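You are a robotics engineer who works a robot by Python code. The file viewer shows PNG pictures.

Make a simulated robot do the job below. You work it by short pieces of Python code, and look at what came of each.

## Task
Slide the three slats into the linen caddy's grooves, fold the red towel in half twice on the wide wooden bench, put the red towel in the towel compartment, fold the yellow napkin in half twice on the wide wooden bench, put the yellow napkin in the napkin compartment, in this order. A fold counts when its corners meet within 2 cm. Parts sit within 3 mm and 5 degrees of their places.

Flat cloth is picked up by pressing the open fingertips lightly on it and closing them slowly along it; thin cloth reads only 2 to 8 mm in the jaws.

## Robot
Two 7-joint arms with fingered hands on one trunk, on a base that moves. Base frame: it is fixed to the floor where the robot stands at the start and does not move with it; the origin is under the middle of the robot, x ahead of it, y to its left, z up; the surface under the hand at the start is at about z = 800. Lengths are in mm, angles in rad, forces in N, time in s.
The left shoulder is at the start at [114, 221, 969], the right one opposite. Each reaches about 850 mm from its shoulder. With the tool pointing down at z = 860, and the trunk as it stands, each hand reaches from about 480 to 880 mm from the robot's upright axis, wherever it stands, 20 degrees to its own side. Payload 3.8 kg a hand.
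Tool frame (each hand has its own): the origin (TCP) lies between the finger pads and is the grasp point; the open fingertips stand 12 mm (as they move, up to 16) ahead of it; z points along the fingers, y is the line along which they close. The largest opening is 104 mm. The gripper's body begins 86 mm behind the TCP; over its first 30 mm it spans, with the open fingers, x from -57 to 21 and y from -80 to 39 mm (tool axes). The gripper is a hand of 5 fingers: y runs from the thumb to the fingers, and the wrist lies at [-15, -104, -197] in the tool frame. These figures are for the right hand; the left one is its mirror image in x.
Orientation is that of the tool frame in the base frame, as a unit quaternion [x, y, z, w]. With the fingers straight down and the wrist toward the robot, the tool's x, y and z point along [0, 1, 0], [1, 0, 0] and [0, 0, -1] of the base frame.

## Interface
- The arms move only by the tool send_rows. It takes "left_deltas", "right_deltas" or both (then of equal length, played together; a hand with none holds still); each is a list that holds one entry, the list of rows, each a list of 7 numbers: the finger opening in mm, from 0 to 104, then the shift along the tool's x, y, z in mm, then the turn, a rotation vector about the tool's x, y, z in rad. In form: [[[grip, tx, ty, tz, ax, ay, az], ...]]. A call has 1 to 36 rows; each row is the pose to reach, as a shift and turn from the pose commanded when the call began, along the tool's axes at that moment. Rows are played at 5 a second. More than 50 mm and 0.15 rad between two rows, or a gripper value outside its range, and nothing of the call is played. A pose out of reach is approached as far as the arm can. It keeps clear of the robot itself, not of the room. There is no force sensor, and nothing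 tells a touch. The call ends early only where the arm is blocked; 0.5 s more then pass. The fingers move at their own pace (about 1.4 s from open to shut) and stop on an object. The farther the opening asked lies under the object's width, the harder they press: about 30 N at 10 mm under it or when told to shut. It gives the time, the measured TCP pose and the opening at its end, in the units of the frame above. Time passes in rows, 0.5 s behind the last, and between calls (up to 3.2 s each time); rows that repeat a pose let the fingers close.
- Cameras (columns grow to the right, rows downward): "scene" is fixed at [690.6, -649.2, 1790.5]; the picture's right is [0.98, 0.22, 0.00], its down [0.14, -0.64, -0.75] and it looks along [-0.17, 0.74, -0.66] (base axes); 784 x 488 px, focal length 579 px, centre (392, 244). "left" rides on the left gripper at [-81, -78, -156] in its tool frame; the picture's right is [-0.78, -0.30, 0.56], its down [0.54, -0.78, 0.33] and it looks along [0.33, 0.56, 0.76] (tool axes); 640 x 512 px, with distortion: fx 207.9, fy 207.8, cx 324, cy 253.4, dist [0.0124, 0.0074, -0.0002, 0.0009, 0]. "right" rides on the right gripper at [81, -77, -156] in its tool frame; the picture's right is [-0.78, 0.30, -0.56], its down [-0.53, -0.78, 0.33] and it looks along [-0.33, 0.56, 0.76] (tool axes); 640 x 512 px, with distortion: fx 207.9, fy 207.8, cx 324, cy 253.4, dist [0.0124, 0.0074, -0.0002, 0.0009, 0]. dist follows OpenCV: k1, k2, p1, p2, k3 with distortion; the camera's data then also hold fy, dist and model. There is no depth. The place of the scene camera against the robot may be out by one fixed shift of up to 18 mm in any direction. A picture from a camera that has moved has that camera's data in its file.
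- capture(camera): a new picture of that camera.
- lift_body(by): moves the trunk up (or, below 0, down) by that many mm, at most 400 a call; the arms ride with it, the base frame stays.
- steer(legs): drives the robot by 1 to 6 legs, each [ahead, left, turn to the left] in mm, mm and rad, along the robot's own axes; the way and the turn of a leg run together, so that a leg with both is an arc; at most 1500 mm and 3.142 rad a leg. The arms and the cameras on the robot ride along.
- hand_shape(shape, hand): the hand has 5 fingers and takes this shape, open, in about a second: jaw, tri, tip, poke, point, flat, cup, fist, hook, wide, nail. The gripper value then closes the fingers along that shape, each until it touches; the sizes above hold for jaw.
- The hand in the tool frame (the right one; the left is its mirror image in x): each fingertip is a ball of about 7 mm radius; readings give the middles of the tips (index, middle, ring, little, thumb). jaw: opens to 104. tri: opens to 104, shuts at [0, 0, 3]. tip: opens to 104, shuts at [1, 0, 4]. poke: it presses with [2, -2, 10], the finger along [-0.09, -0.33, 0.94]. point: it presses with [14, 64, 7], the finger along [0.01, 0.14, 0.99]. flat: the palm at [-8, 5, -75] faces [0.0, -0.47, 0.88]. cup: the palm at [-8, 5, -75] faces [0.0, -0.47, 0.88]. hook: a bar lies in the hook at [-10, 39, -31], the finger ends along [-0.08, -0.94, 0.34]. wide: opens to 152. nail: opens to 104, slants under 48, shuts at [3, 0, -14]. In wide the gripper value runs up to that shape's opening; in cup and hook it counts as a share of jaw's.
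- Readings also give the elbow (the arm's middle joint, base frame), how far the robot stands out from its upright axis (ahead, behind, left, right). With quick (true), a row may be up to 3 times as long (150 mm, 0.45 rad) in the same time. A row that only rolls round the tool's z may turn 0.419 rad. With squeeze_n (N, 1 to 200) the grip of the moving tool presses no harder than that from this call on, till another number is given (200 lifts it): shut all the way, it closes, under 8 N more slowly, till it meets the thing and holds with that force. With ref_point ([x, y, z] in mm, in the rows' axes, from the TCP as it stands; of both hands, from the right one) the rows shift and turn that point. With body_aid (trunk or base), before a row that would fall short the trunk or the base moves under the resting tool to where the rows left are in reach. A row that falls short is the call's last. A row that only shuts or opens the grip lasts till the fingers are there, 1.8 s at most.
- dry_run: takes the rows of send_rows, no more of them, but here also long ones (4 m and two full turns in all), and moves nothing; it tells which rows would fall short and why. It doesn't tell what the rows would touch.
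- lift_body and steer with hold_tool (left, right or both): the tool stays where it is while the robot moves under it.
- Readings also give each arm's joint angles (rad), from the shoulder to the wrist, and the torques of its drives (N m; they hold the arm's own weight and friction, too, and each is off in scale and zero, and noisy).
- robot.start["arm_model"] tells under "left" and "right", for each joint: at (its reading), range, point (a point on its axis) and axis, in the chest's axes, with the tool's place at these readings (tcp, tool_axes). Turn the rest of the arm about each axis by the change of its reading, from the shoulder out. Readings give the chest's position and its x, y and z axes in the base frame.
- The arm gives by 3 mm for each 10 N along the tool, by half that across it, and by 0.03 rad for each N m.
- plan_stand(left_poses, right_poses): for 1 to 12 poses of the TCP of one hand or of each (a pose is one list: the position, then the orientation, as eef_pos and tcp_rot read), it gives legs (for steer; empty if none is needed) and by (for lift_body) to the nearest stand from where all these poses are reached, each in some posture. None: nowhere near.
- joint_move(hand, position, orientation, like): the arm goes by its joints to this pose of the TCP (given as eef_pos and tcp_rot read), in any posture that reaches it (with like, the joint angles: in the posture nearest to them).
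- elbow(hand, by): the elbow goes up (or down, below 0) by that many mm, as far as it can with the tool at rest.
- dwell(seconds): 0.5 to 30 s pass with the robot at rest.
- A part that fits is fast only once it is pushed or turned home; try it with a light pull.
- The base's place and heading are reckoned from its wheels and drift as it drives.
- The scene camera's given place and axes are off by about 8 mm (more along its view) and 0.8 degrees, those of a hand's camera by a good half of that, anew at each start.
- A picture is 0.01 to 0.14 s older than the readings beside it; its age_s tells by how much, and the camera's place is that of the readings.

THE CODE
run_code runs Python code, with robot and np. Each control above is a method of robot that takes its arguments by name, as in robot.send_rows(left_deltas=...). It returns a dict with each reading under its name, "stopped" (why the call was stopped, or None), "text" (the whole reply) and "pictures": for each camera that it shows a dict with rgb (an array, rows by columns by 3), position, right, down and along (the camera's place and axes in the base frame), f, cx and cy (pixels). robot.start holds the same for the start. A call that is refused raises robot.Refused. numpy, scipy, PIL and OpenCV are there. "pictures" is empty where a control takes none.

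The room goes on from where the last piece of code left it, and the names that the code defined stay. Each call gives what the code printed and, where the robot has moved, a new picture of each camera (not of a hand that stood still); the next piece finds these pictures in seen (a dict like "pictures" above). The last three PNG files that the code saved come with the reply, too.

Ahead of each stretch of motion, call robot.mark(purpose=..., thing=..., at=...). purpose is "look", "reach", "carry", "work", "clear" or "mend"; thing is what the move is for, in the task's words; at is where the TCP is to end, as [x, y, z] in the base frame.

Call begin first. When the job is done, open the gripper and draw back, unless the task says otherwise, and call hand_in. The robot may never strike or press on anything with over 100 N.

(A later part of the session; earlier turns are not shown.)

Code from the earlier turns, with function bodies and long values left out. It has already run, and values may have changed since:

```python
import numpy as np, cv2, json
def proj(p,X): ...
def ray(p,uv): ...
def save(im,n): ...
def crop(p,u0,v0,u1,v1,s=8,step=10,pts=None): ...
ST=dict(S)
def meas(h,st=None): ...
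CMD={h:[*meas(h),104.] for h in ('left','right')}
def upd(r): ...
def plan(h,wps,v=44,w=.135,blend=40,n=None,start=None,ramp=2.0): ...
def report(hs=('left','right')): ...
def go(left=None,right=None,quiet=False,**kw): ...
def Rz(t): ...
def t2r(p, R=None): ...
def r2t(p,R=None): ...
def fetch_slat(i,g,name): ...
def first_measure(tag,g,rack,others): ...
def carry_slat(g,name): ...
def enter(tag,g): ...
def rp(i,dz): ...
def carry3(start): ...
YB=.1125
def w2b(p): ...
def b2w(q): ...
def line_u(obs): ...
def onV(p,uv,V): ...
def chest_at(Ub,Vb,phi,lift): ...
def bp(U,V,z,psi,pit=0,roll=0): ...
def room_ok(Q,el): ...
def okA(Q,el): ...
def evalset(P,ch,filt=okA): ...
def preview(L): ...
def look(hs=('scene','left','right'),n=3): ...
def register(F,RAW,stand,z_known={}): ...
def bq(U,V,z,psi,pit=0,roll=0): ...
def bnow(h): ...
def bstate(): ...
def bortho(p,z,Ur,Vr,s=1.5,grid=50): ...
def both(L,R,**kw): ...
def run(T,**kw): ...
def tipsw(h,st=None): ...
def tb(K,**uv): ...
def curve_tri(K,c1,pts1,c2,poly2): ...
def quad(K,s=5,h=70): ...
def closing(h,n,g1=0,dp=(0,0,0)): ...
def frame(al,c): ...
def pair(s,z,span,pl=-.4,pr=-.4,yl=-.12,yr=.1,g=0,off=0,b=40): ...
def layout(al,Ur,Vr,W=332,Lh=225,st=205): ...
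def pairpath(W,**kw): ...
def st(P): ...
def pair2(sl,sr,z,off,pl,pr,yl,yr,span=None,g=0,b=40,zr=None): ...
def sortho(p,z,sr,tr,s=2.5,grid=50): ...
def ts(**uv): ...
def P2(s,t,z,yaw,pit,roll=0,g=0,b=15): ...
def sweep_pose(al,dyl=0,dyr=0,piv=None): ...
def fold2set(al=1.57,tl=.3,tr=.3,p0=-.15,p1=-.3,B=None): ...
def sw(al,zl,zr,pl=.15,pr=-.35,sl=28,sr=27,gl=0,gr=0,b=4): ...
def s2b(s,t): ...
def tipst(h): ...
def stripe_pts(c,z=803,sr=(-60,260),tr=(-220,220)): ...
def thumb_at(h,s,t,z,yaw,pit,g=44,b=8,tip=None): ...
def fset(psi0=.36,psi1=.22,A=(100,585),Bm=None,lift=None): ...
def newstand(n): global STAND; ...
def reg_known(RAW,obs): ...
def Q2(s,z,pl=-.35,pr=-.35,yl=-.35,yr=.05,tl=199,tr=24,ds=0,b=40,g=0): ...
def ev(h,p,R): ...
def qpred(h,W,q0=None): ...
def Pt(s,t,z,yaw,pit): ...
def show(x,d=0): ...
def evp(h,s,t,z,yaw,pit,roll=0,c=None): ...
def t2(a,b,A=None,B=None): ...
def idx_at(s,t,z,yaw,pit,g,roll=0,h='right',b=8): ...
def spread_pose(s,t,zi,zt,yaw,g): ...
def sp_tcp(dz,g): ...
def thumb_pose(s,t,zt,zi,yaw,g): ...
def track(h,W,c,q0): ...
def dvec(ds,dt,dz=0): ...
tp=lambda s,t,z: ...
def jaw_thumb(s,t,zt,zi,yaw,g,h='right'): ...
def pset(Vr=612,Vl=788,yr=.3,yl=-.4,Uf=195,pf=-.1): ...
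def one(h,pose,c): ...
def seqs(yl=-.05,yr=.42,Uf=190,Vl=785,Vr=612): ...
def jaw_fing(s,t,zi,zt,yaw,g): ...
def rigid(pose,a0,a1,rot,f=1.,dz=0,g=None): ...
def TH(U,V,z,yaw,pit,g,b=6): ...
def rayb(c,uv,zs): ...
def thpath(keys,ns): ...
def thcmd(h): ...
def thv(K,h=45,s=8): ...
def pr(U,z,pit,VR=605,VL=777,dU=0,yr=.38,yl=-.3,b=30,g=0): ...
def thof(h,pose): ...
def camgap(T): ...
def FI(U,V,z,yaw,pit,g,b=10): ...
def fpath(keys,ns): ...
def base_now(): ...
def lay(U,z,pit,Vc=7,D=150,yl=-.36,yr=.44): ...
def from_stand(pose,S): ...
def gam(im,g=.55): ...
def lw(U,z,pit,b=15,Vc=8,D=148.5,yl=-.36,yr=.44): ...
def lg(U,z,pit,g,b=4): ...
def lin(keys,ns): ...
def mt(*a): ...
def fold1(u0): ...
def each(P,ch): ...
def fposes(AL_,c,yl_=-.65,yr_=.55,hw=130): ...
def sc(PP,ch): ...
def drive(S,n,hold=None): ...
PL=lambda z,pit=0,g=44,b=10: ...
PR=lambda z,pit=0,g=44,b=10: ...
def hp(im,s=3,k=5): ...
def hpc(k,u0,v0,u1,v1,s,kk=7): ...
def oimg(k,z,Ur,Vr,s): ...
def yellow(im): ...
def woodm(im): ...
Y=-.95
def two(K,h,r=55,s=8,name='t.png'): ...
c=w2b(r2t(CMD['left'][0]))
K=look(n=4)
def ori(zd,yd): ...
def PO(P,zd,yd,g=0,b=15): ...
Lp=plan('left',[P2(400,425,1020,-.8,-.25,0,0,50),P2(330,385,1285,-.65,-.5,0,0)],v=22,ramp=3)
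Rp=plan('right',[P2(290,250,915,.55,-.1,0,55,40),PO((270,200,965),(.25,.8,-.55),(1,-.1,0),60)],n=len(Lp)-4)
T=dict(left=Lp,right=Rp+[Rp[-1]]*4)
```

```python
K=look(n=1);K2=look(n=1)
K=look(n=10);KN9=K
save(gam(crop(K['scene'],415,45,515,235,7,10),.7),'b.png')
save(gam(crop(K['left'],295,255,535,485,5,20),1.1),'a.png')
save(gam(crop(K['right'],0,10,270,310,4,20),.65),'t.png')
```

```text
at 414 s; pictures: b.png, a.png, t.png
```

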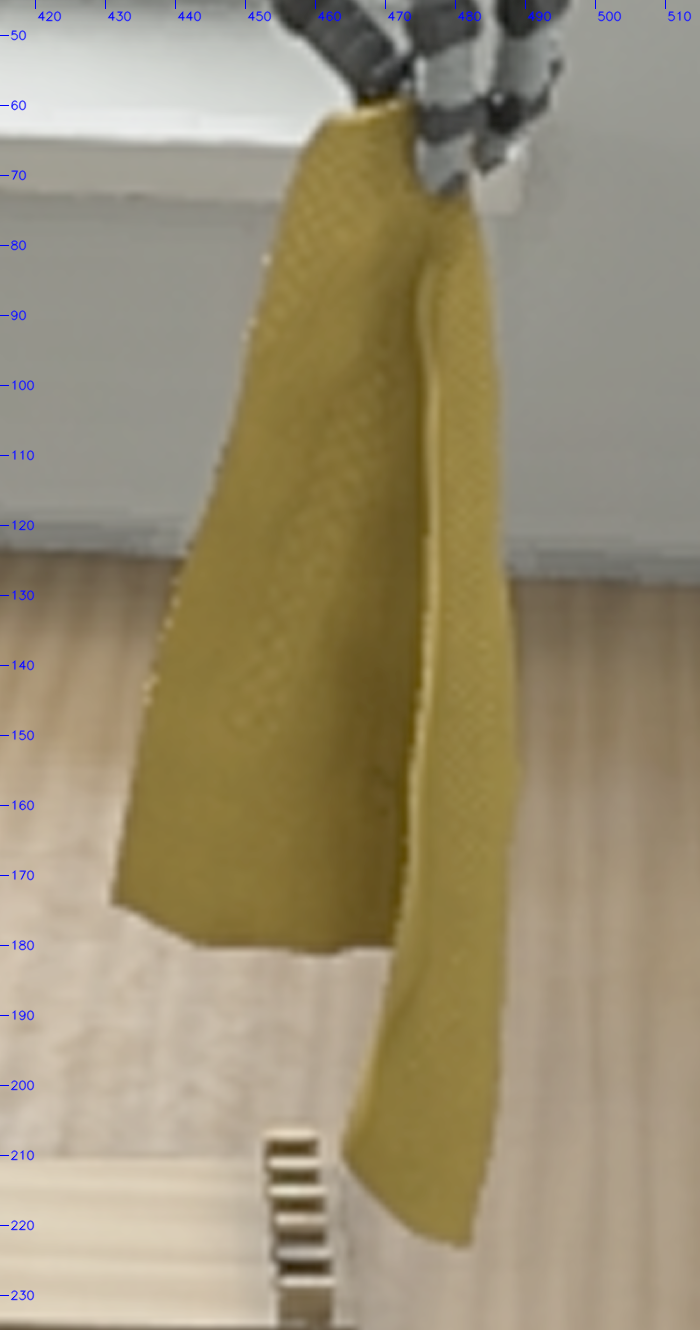

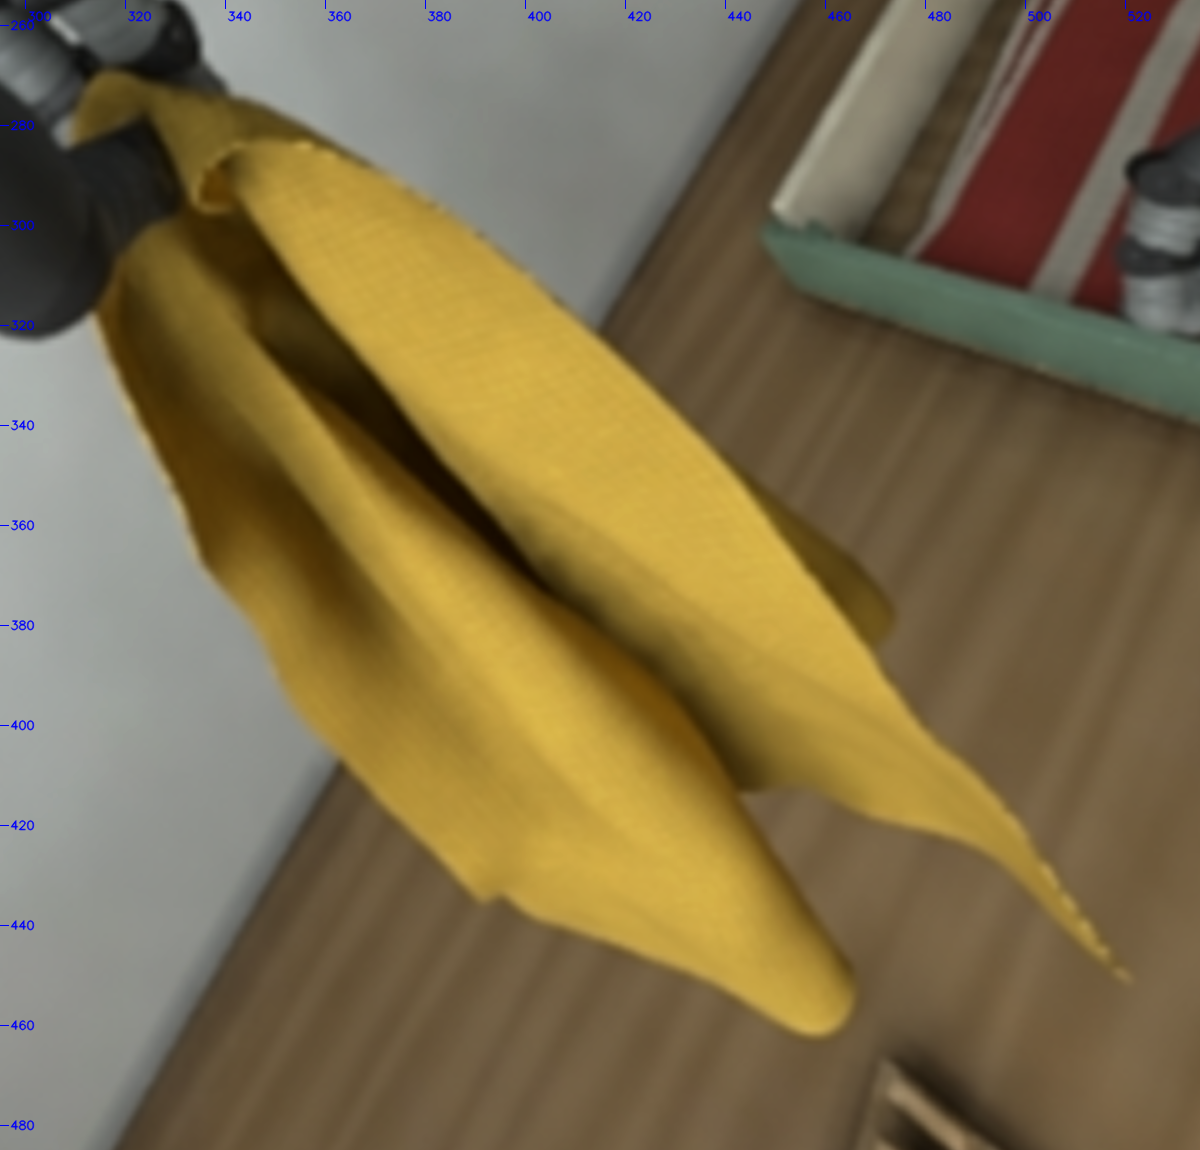

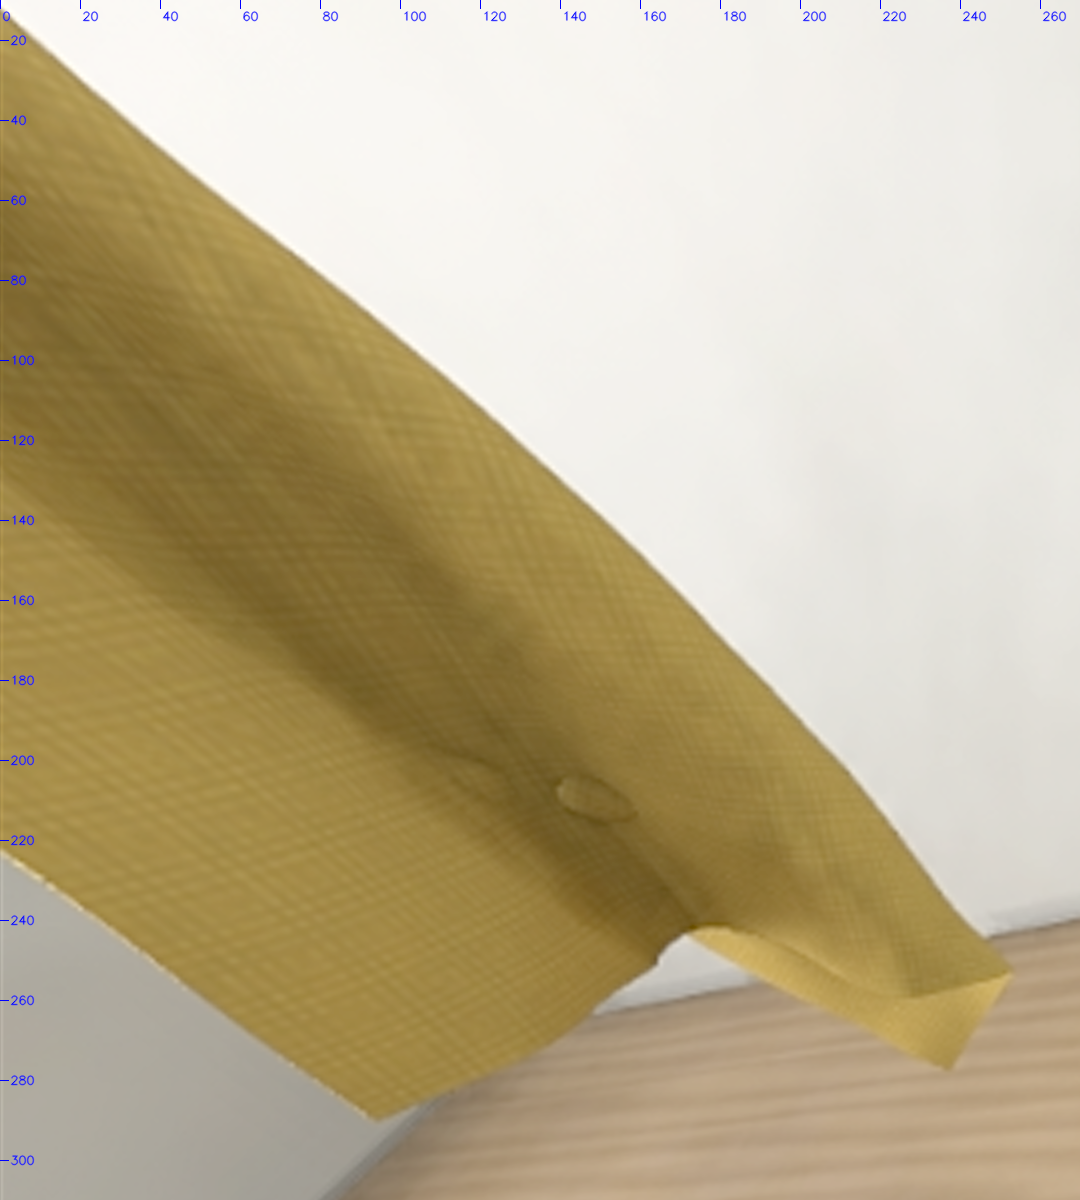

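```python
print('P',tb(K,scene=(431,174),right=(94,290),left=(521,451)))
print('tail',tb(K,scene=(482,223),right=(237,277)),tb(K,scene=(464,210),right=(253,253)))
print('other',tb(K,left=(392,435),scene=(488,160)))
def edge_tri(c1,pts,c2,poly):
    poly=np.array(poly,float);d=np.concatenate([np.linspace(poly[i],poly[i+1],60) for i in range(len(poly)-1)])
    for u in pts:
        o=K[c1]['position'];v=ray(K[c1],u)[0];W_=ray(K[c2],d);n=np.cross(v,K[c2]['position']-o);n/=np.linalg.norm(n);i=np.abs(W_@n).argmin()
        print(u,d[i].round(1),tb(K,**{c1:u,c2:d[i]}))
print('side edge');edge_tri('right',[(70,273),(45,254),(20,236),(0,223)],'left',[(521,451),(510,437),(500,421),(490,408),(478,399),(466,381),(455,364),(440,344),(415,322),(380,295)])
print('side edge/scene');edge_tri('right',[(70,273),(45,254),(20,236),(0,223)],'scene',[(431,174),(433,160),(436,143),(440,130),(446,115),(450,95)])
print('low edge');edge_tri('right',[(115,280),(135,270),(150,260),(165,250)],'left',[(521,451),(508,439),(495,427),(485,422),(470,419),(455,412),(443,413)])
print('low edge/scene');edge_tri('right',[(115,280),(135,270),(150,260),(165,250)],'scene',[(431,174),(437,177),(443,180),(452,180.3),(462,181),(471,180)])
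print(w2b(r2t(meas('left')[0])),w2b(K['right']['position']))
```

```text
P (array([ 250.4,  381.7, 1025.5]), [[-1.1, -1.0], [5.2, -0.5], [-1.5, -0.9]])
tail (array([385. , 403.7, 876.6]), [[0.2, -1.3], [1.6, 0.8]]) (array([331.8, 297.3, 978.7]), [[-0.7, 4.3], [-7.3, -4.2]])
other (array([ 381. ,  475.1, 1006.6]), [[-3.8, -2.4], [-2.1, 1.2]])
side edge
(70, 273) [513.5 441.5] (array([ 250.1,  380.3, 1048.3]), [[-0.0, 0.0], [-0.0, -0.0]])
(45, 254) [505.8 430.2] (array([ 252.2,  377.5, 1067.3]), [[-0.0, 0.0], [-0.0, -0.0]])
(20, 236) [499.8 420.8] (array([ 253.5,  375. , 1082.9]), [[-0.1, 0.0], [-0.0, -0.0]])
(0, 223) [495.6 415.3] (array([ 254.3,  374.2, 1093.2]), [[-0.0, 0.0], [-0.0, -0.0]])
side edge/scene
(70, 273) [432.6 163.1] (array([ 254.9,  393.5, 1045.1]), [[-0.1, 0.0], [0.0, 0.0]])
(45, 254) [433.6 156.5] (array([ 256.6,  389.3, 1065.4]), [[-0.2, 0.0], [0.0, 0.0]])
(20, 236) [434.6 151.1] (array([ 258. ,  386.4, 1081.8]), [[0.1, -0.0], [-0.0, -0.0]])
(0, 223) [435.3 147. ] (array([ 259.1,  386.1, 1092.5]), [[0.1, -0.0], [-0.0, -0.0]])
low edge
(115, 280) [506.7 437.8] (array([ 261.9,  379. , 1023.5]), [[-0.0, 0.0], [-0.0, -0.0]])
(135, 270) [491.1 425.1] (array([ 278. ,  377. , 1018.5]), [[0.0, -0.0], [0.0, 0.0]])
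(150, 260) [470. 419.] (array([ 299.5,  385.6, 1011.9]), [[-0.0, 0.0], [-0.0, -0.0]])
(165, 250) [447.7 412.6] (array([ 326.5,  396.3, 1003.7]), [[0.0, -0.0], [0.0, 0.0]])
low edge/scene
(115, 280) [433.7 175.4] (array([ 259.7,  373.6, 1025.4]), [[-0.0, 0.0], [0.0, 0.0]])
(135, 270) [439.7 178.4] (array([ 273.8,  368.5, 1021.7]), [[-0.0, -0.0], [0.0, 0.0]])
(150, 260) [446.5 180.1] (array([ 289.4,  367.3, 1018.9]), [[-0.0, -0.0], [0.0, 0.0]])
(165, 250) [458.4 180.8] (array([ 316.8,  381.1, 1009.7]), [[0.0, 0.0], [-0.0, -0.0]])
[ 329.68  384.9  1284.5 ] [ 161.53  137.68 1106.46]
at 414 s; pictures: none, as the robot has not moved
```

```python
robot.mark(purpose='reach',thing='yellow napkin',at=t2r(b2w([303,366,1045])).round().tolist())
Lp=plan('left',[P2(330,415,1285,.45,-.35,0,0)],v=15,w=.085,ramp=4)
Rp=plan('right',[PO((256,272,1045),(.45,.89,-.15),(.89,-.45,0),56)],n=len(Lp))
T=dict(left=Lp,right=Rp);print(len(Lp),camgap(T))
for h in T:
    for q,e in qpred(h,T[h][::4]+T[h][-1:]): print(q,e)
run(T);print(ST['left_fingertips'])
```

```text
18 306.7476313913914
[ 2.09  0.7  -1.2   1.59  1.37 -1.12  0.5 ] [  60.  748. 1223.]
[ 2.15  0.66 -1.26  1.62  1.21 -1.27  0.76] [  59.  737. 1239.]
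[ 2.22  0.55 -1.32  1.58  1.07 -1.52  1.02] [  62.  707. 1260.]
[ 2.31  0.41 -1.43  1.44  1.04 -1.74  1.21] [  59.  668. 1286.]
[ 2.35  0.29 -1.49  1.28  1.04 -1.87  1.31] [  57.  634. 1298.]
[ 2.35  0.28 -1.49  1.28  1.03 -1.88  1.31] [  57.  632. 1298.]
[ 1.18  1.23 -1.19  2.01  1.2  -0.34  1.29] [-165. -106. 1074.]
[ 1.08  1.22 -1.08  2.07  0.95 -0.33  1.6 ] [-168. -105. 1064.]
[ 0.85  1.15 -0.83  2.14  0.74 -0.39  1.82] [-171.  -97. 1034.]
[ 0.71  1.05 -0.68  2.2   0.55 -0.46  2.01] [-170.  -84. 1004.]
[ 0.62  0.94 -0.6   2.25  0.4  -0.54  2.14] [-167.  -66.  975.]
[ 0.63  0.95 -0.6   2.25  0.38 -0.54  2.17] [-166.  -67.  976.]
left pos [ 615.9  487.7 1284.5] err [-0.2 -0.  -0.5] rot err [-0.0, -0.008, -0.003] grip 0.5 q [2.353, 0.283, -1.499, 1.279, 1.037, -1.878, 1.312] elbow [322.4, 677.6, 1298.3]
right pos [ 559.9  336.6 1042.9] err [ 1.6 -0.9 -2.1] rot err [-0.001, 0.002, 0.0] grip 56.6 q [0.775, 1.045, -0.771, 2.244, 0.278, -0.503, 2.374] elbow [181.3, -61.5, 1007.4]
chest [41.8, 405.2, 1135.3] bow 0.162 base [26.5, 401.4, -0.02] t 417.9
[[-7.9, 10.1, 5.1], [11.3, 6.3, 4.2], [28.1, 3.4, 0.6], [42.8, 6.0, -12.1], [-0.3, 3.1, -0.3]]
at 418 s; pictures: scene, right, left
```

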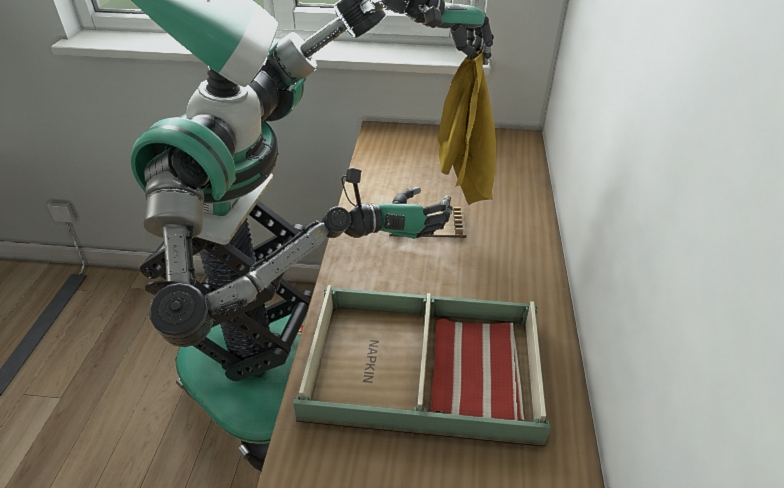

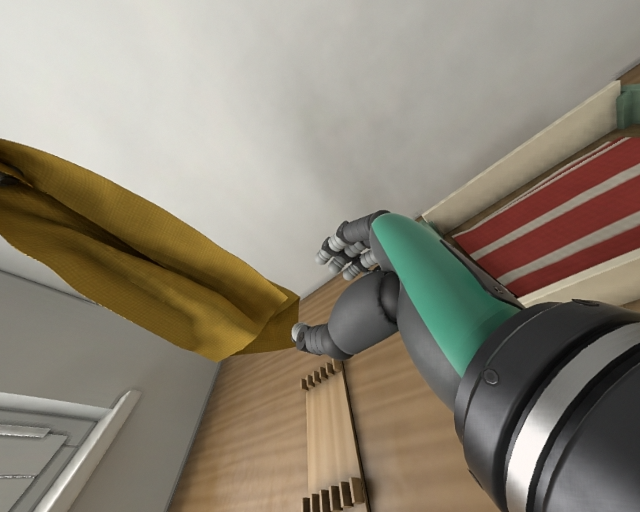

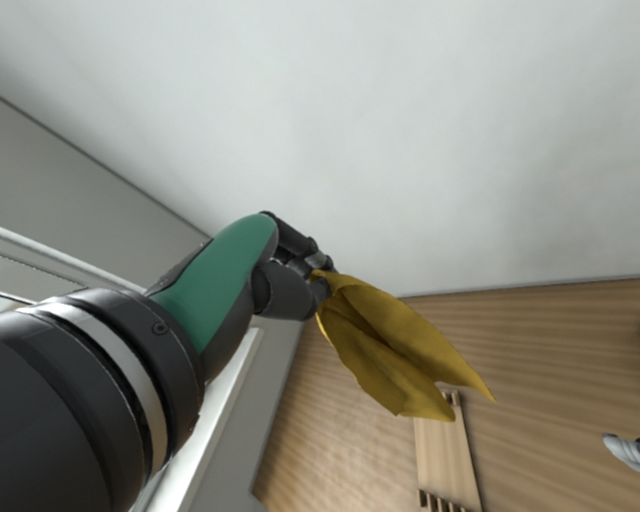

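```python
K=look(n=8);KN10=K
save(gam(crop(K['scene'],420,110,510,240,9,10),.7),'b.png')
save(gam(crop(K['left'],380,310,520,440,8,10),.7),'a.png')
save(gam(crop(K['right'],170,220,330,380,7,10),.6),'t.png')
```

```text
at 418 s; pictures: b.png, a.png, t.png
```

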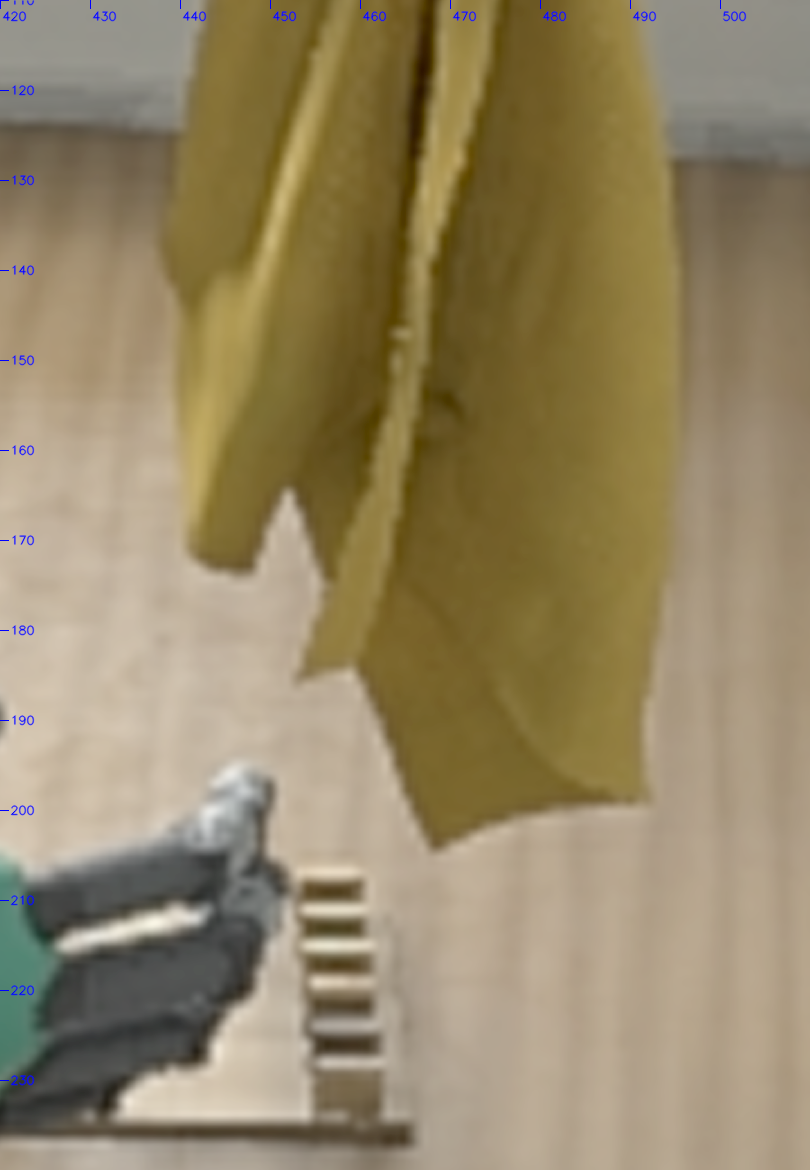

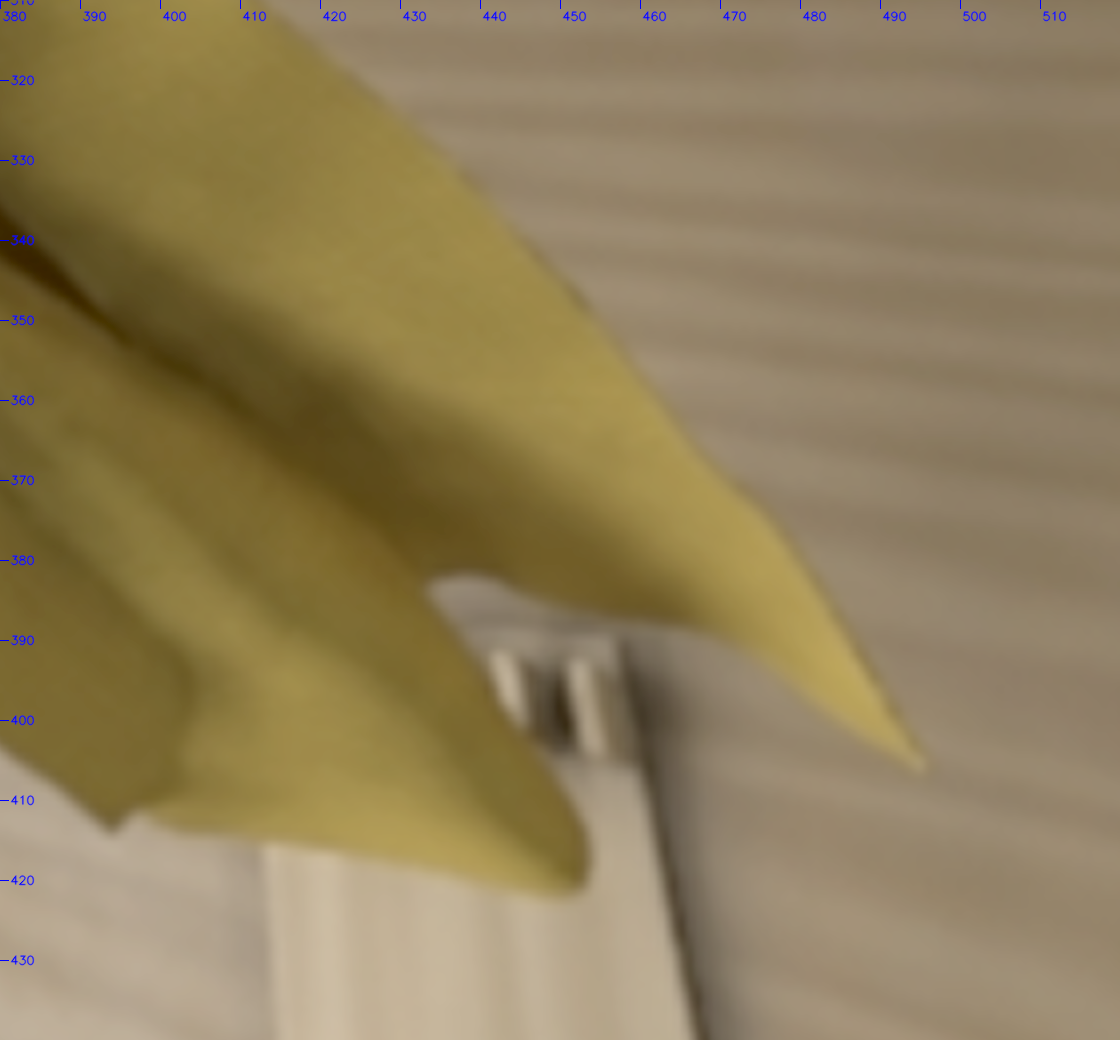

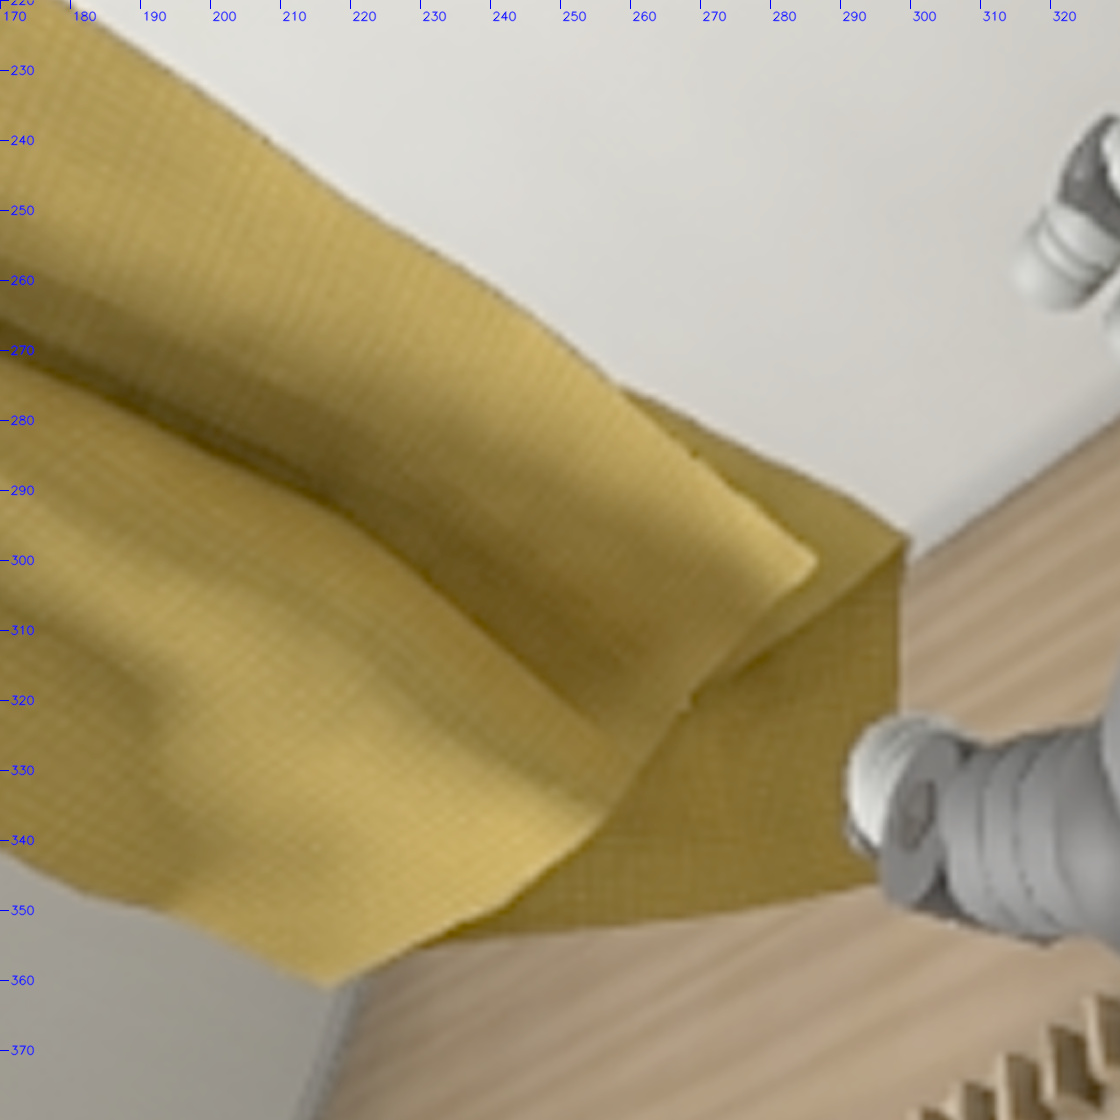

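```python
print('P',tb(K,scene=(453,186),right=(287,300),left=(496,406.5)),tb(K,right=(287,300),left=(496,406.5)),tb(K,right=(287,300),scene=(453,186)))
print('side edge');edge_tri('right',[(272,288),(258,275),(242,263),(220,250)],'left',[(496,406.5),(486,390),(476,375),(466,365),(455,350),(440,332)])
print('side edge/scene');edge_tri('right',[(272,288),(258,275),(242,263),(220,250)],'scene',[(453,186),(456,176),(460,165),(463,152),(464,145),(466,135)])
print('low edge');edge_tri('right',[(282,304),(277,310),(272,316),(268,321)],'left',[(496,406.5),(485,400),(475,392),(465,388),(450,386),(438,382)])
print('other',tb(K,left=(394,414),scene=(440,143)),'fold',tb(K,left=(452,422),scene=(444,173),right=(217,361)))
print(w2b(tipsw('right')).round(1).tolist())
for c in K: print(c,proj(K[c],tipsw('right')[[0,4]]).round(1).tolist())
```

```text
P (array([ 303.7,  340.9, 1024.5]), [[-0.3, -0.7], [2.1, -0.9], [-1.2, -0.2]]) (array([ 302.4,  340.5, 1026.9]), [[0.7, -1.1], [-1.0, 0.8]]) (array([ 304.6,  343.6, 1023. ]), [[1.6, 0.2], [0.1, -0.9]])
side edge
(272, 288) [496.  406.5] (array([ 299.2,  335.8, 1054.1]), [[0.2, -0.3], [-0.3, 0.2]])
(258, 275) [489.9 396.4] (array([ 304.6,  336.1, 1075.2]), [[0.0, -0.0], [-0.0, 0.0]])
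(242, 263) [486.5 390.8] (array([ 305.3,  334.7, 1097.3]), [[0.0, -0.0], [-0.0, 0.0]])
(220, 250) [489.1 395. ] (array([ 297.3,  329.1, 1123.6]), [[0.0, -0.0], [-0.0, 0.0]])
side edge/scene
(272, 288) [456.3 175.3] (array([ 309.8,  345.9, 1048.4]), [[0.0, 0.0], [-0.0, -0.0]])
(258, 275) [459.3 166.9] (array([ 314.7,  345. , 1071.3]), [[-0.1, -0.0], [0.0, 0.0]])
(242, 263) [461.6 157.9] (array([ 317.9,  345.6, 1094. ]), [[-0.0, -0.0], [0.0, 0.0]])
(220, 250) [463.8 146.4] (array([ 320.2,  349.1, 1120.8]), [[-0.0, 0.0], [0.0, 0.0]])
low edge
(282, 304) [468.4 389.4] (array([ 318.4,  368.2, 1015. ]), [[-0.0, 0.0], [0.0, -0.0]])
(277, 310) [456.4 386.8] (array([ 319.4,  383.6, 1011.1]), [[0.0, -0.0], [-0.0, 0.0]])
(272, 316) [444.1 384. ] (array([ 321. ,  400.8, 1006.6]), [[-0.0, 0.0], [0.0, -0.0]])
(268, 321) [438. 382.] (array([ 321.3,  411.3, 1004.1]), [[0.8, -1.2], [-0.9, 0.9]])
other (array([ 265.7,  449.3, 1064.9]), [[-0.0, -2.3], [-1.1, 0.0]]) fold (array([ 267. ,  394.2, 1039.7]), [[-7.4, 5.1], [-6.3, -7.7], [28.3, -21.5]])
[[291.2, 259.2, 1047.3], [290.5, 256.4, 1031.7], [287.8, 253.0, 1014.8], [283.0, 237.8, 1003.8], [226.1, 290.4, 1042.1]]
scene [[446.3, 198.5], [416.4, 189.8]]
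left [[619.5, 449.0], [605.1, 549.2]]
right [[325.4, 258.0], [305.1, 331.7]]
at 418 s; pictures: none, as the robot has not moved
```

```python
zd,yd=(.42,.9,-.1),(.9,-.42,0)
Rp=plan('right',[PO((294,318,1046),zd,yd,46,20),PO((314,359,1045),zd,yd,44)],v=16,ramp=2.5)
go(right=Rp)
K=look(n=2);two(K,'right',name='a.png')
go(right=closing('right',6,0));print(ST['right_fingertips'])
K=look(n=3);two(K,'right')
```

```text
right pos [ 606.   429.3 1043.8] err [-0.4 -1.  -1.2] rot err [0.002, -0.002, -0.005] grip 44.3 q [0.916, 0.654, -0.899, 1.997, 0.171, -0.571, 2.311] elbow [253.5, 18.9, 962.1]
chest [42.5, 405.8, 1134.4] bow 0.163 base [26.5, 401.4, -0.02] t 420.4
right pos [ 606.1  429.2 1043.8] err [-0.3 -1.1 -1.2] rot err [0.002, -0.002, -0.005] grip 4.6 q [0.916, 0.654, -0.899, 1.997, 0.171, -0.571, 2.311] elbow [253.5, 18.9, 962.1]
chest [42.6, 405.8, 1134.4] bow 0.163 base [26.5, 401.4, -0.02] t 423.7
[[5.9, 7.9, 3.2], [-10.7, 6.6, 2.4], [-28.7, 3.3, 0.4], [-42.5, 5.4, -11.5], [0.0, -5.5, 0.8]]
at 424 s; pictures: scene, right, a.png, t.png
```

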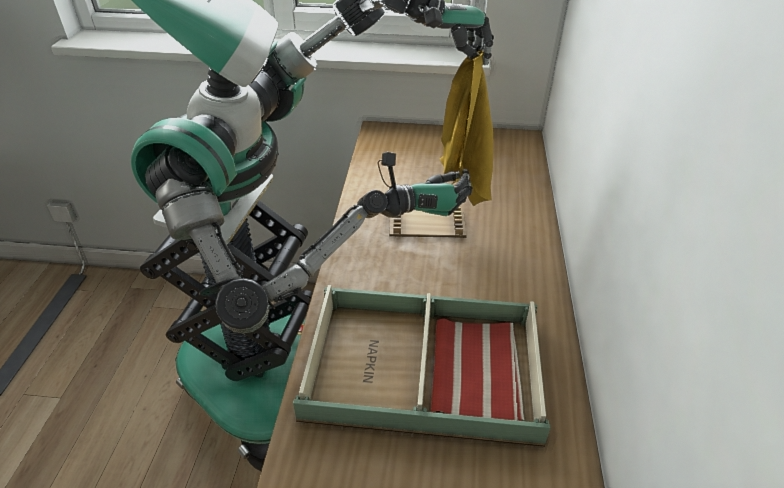

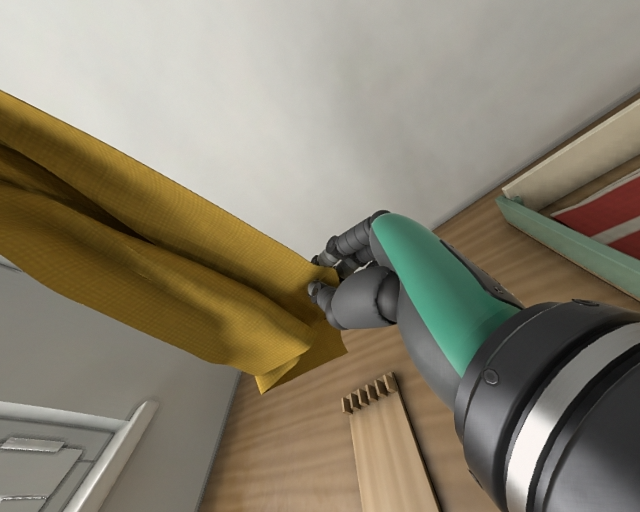

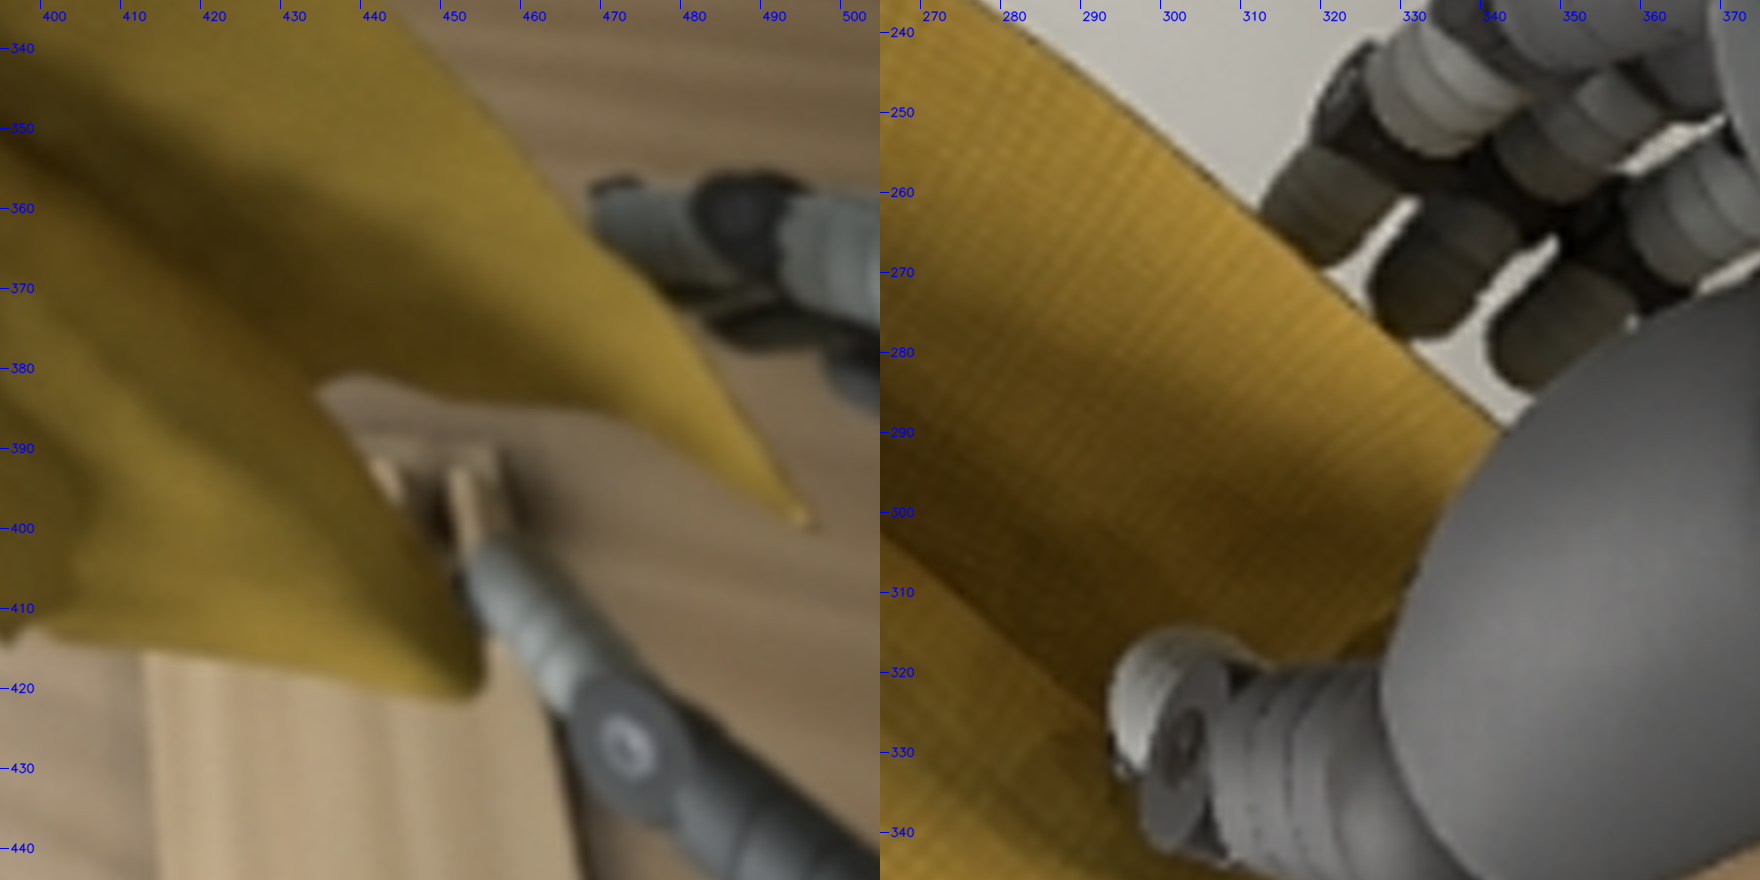

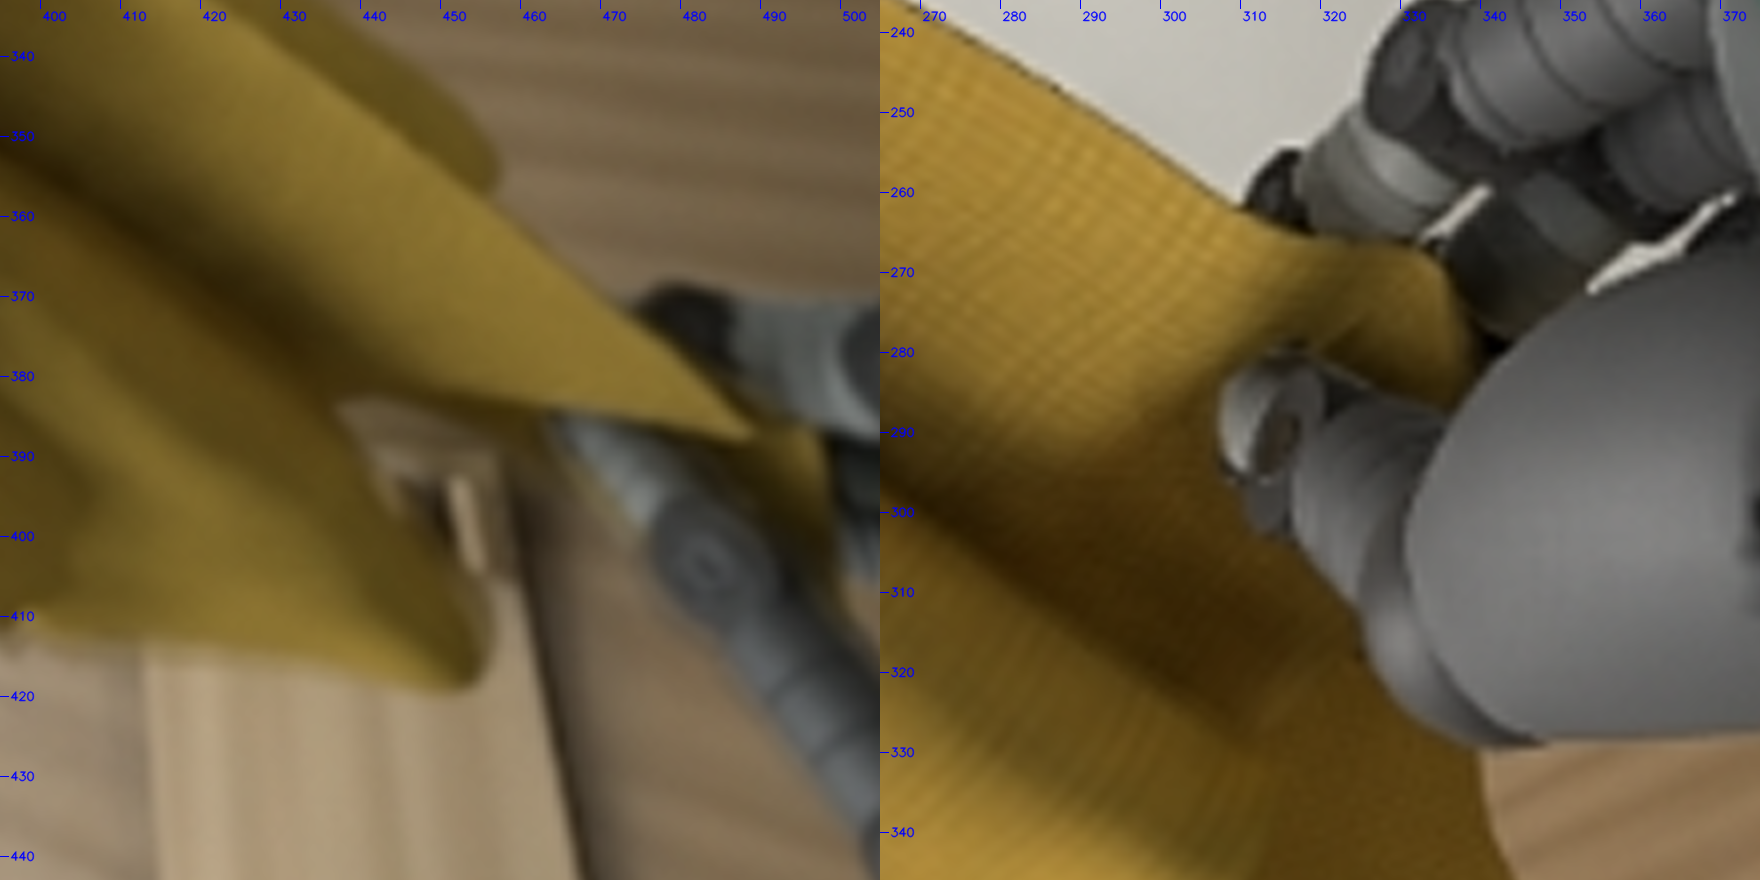

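```python
import inspect
K=look(n=2)
print(K.keys(), K['scene'].keys() if isinstance(K['scene'],dict) else type(K['scene']))
report()
```

```text
dict_keys(['scene', 'left', 'right']) dict_keys(['position', 'right', 'down', 'along', 'f', 'cx', 'cy', 'age_s', 'rgb'])
left pos [ 616.2  487.8 1284.1] err [ 0.1  0.1 -0.9] rot err [-0.0, -0.008, -0.003] grip 0.5 q [2.377, 0.283, -1.531, 1.278, 1.068, -1.861, 1.321] elbow [315.7, 672.7, 1302.7]
right pos [ 606.1  429.2 1043.8] err [-0.3 -1.1 -1.2] rot err [0.002, -0.002, -0.005] grip 4.6 q [0.916, 0.654, -0.899, 1.997, 0.171, -0.571, 2.311] elbow [253.5, 18.9, 962.1]
chest [42.6, 405.8, 1134.4] bow 0.163 base [26.5, 401.4, -0.02] t 423.7
at 428 s; pictures: none, as the robot has not moved
```

```python
from PIL import Image
Image.fromarray(K['scene']['rgb'].astype(np.uint8)).resize((1568,976),Image.LANCZOS).save('s.png')
Image.fromarray(K['left']['rgb'].astype(np.uint8)).resize((1280,1024),Image.LANCZOS).save('l.png')
Image.fromarray(K['right']['rgb'].astype(np.uint8)).resize((1280,1024),Image.LANCZOS).save('r.png')
```

```text
at 428 s; pictures: s.png, l.png, r.png
```

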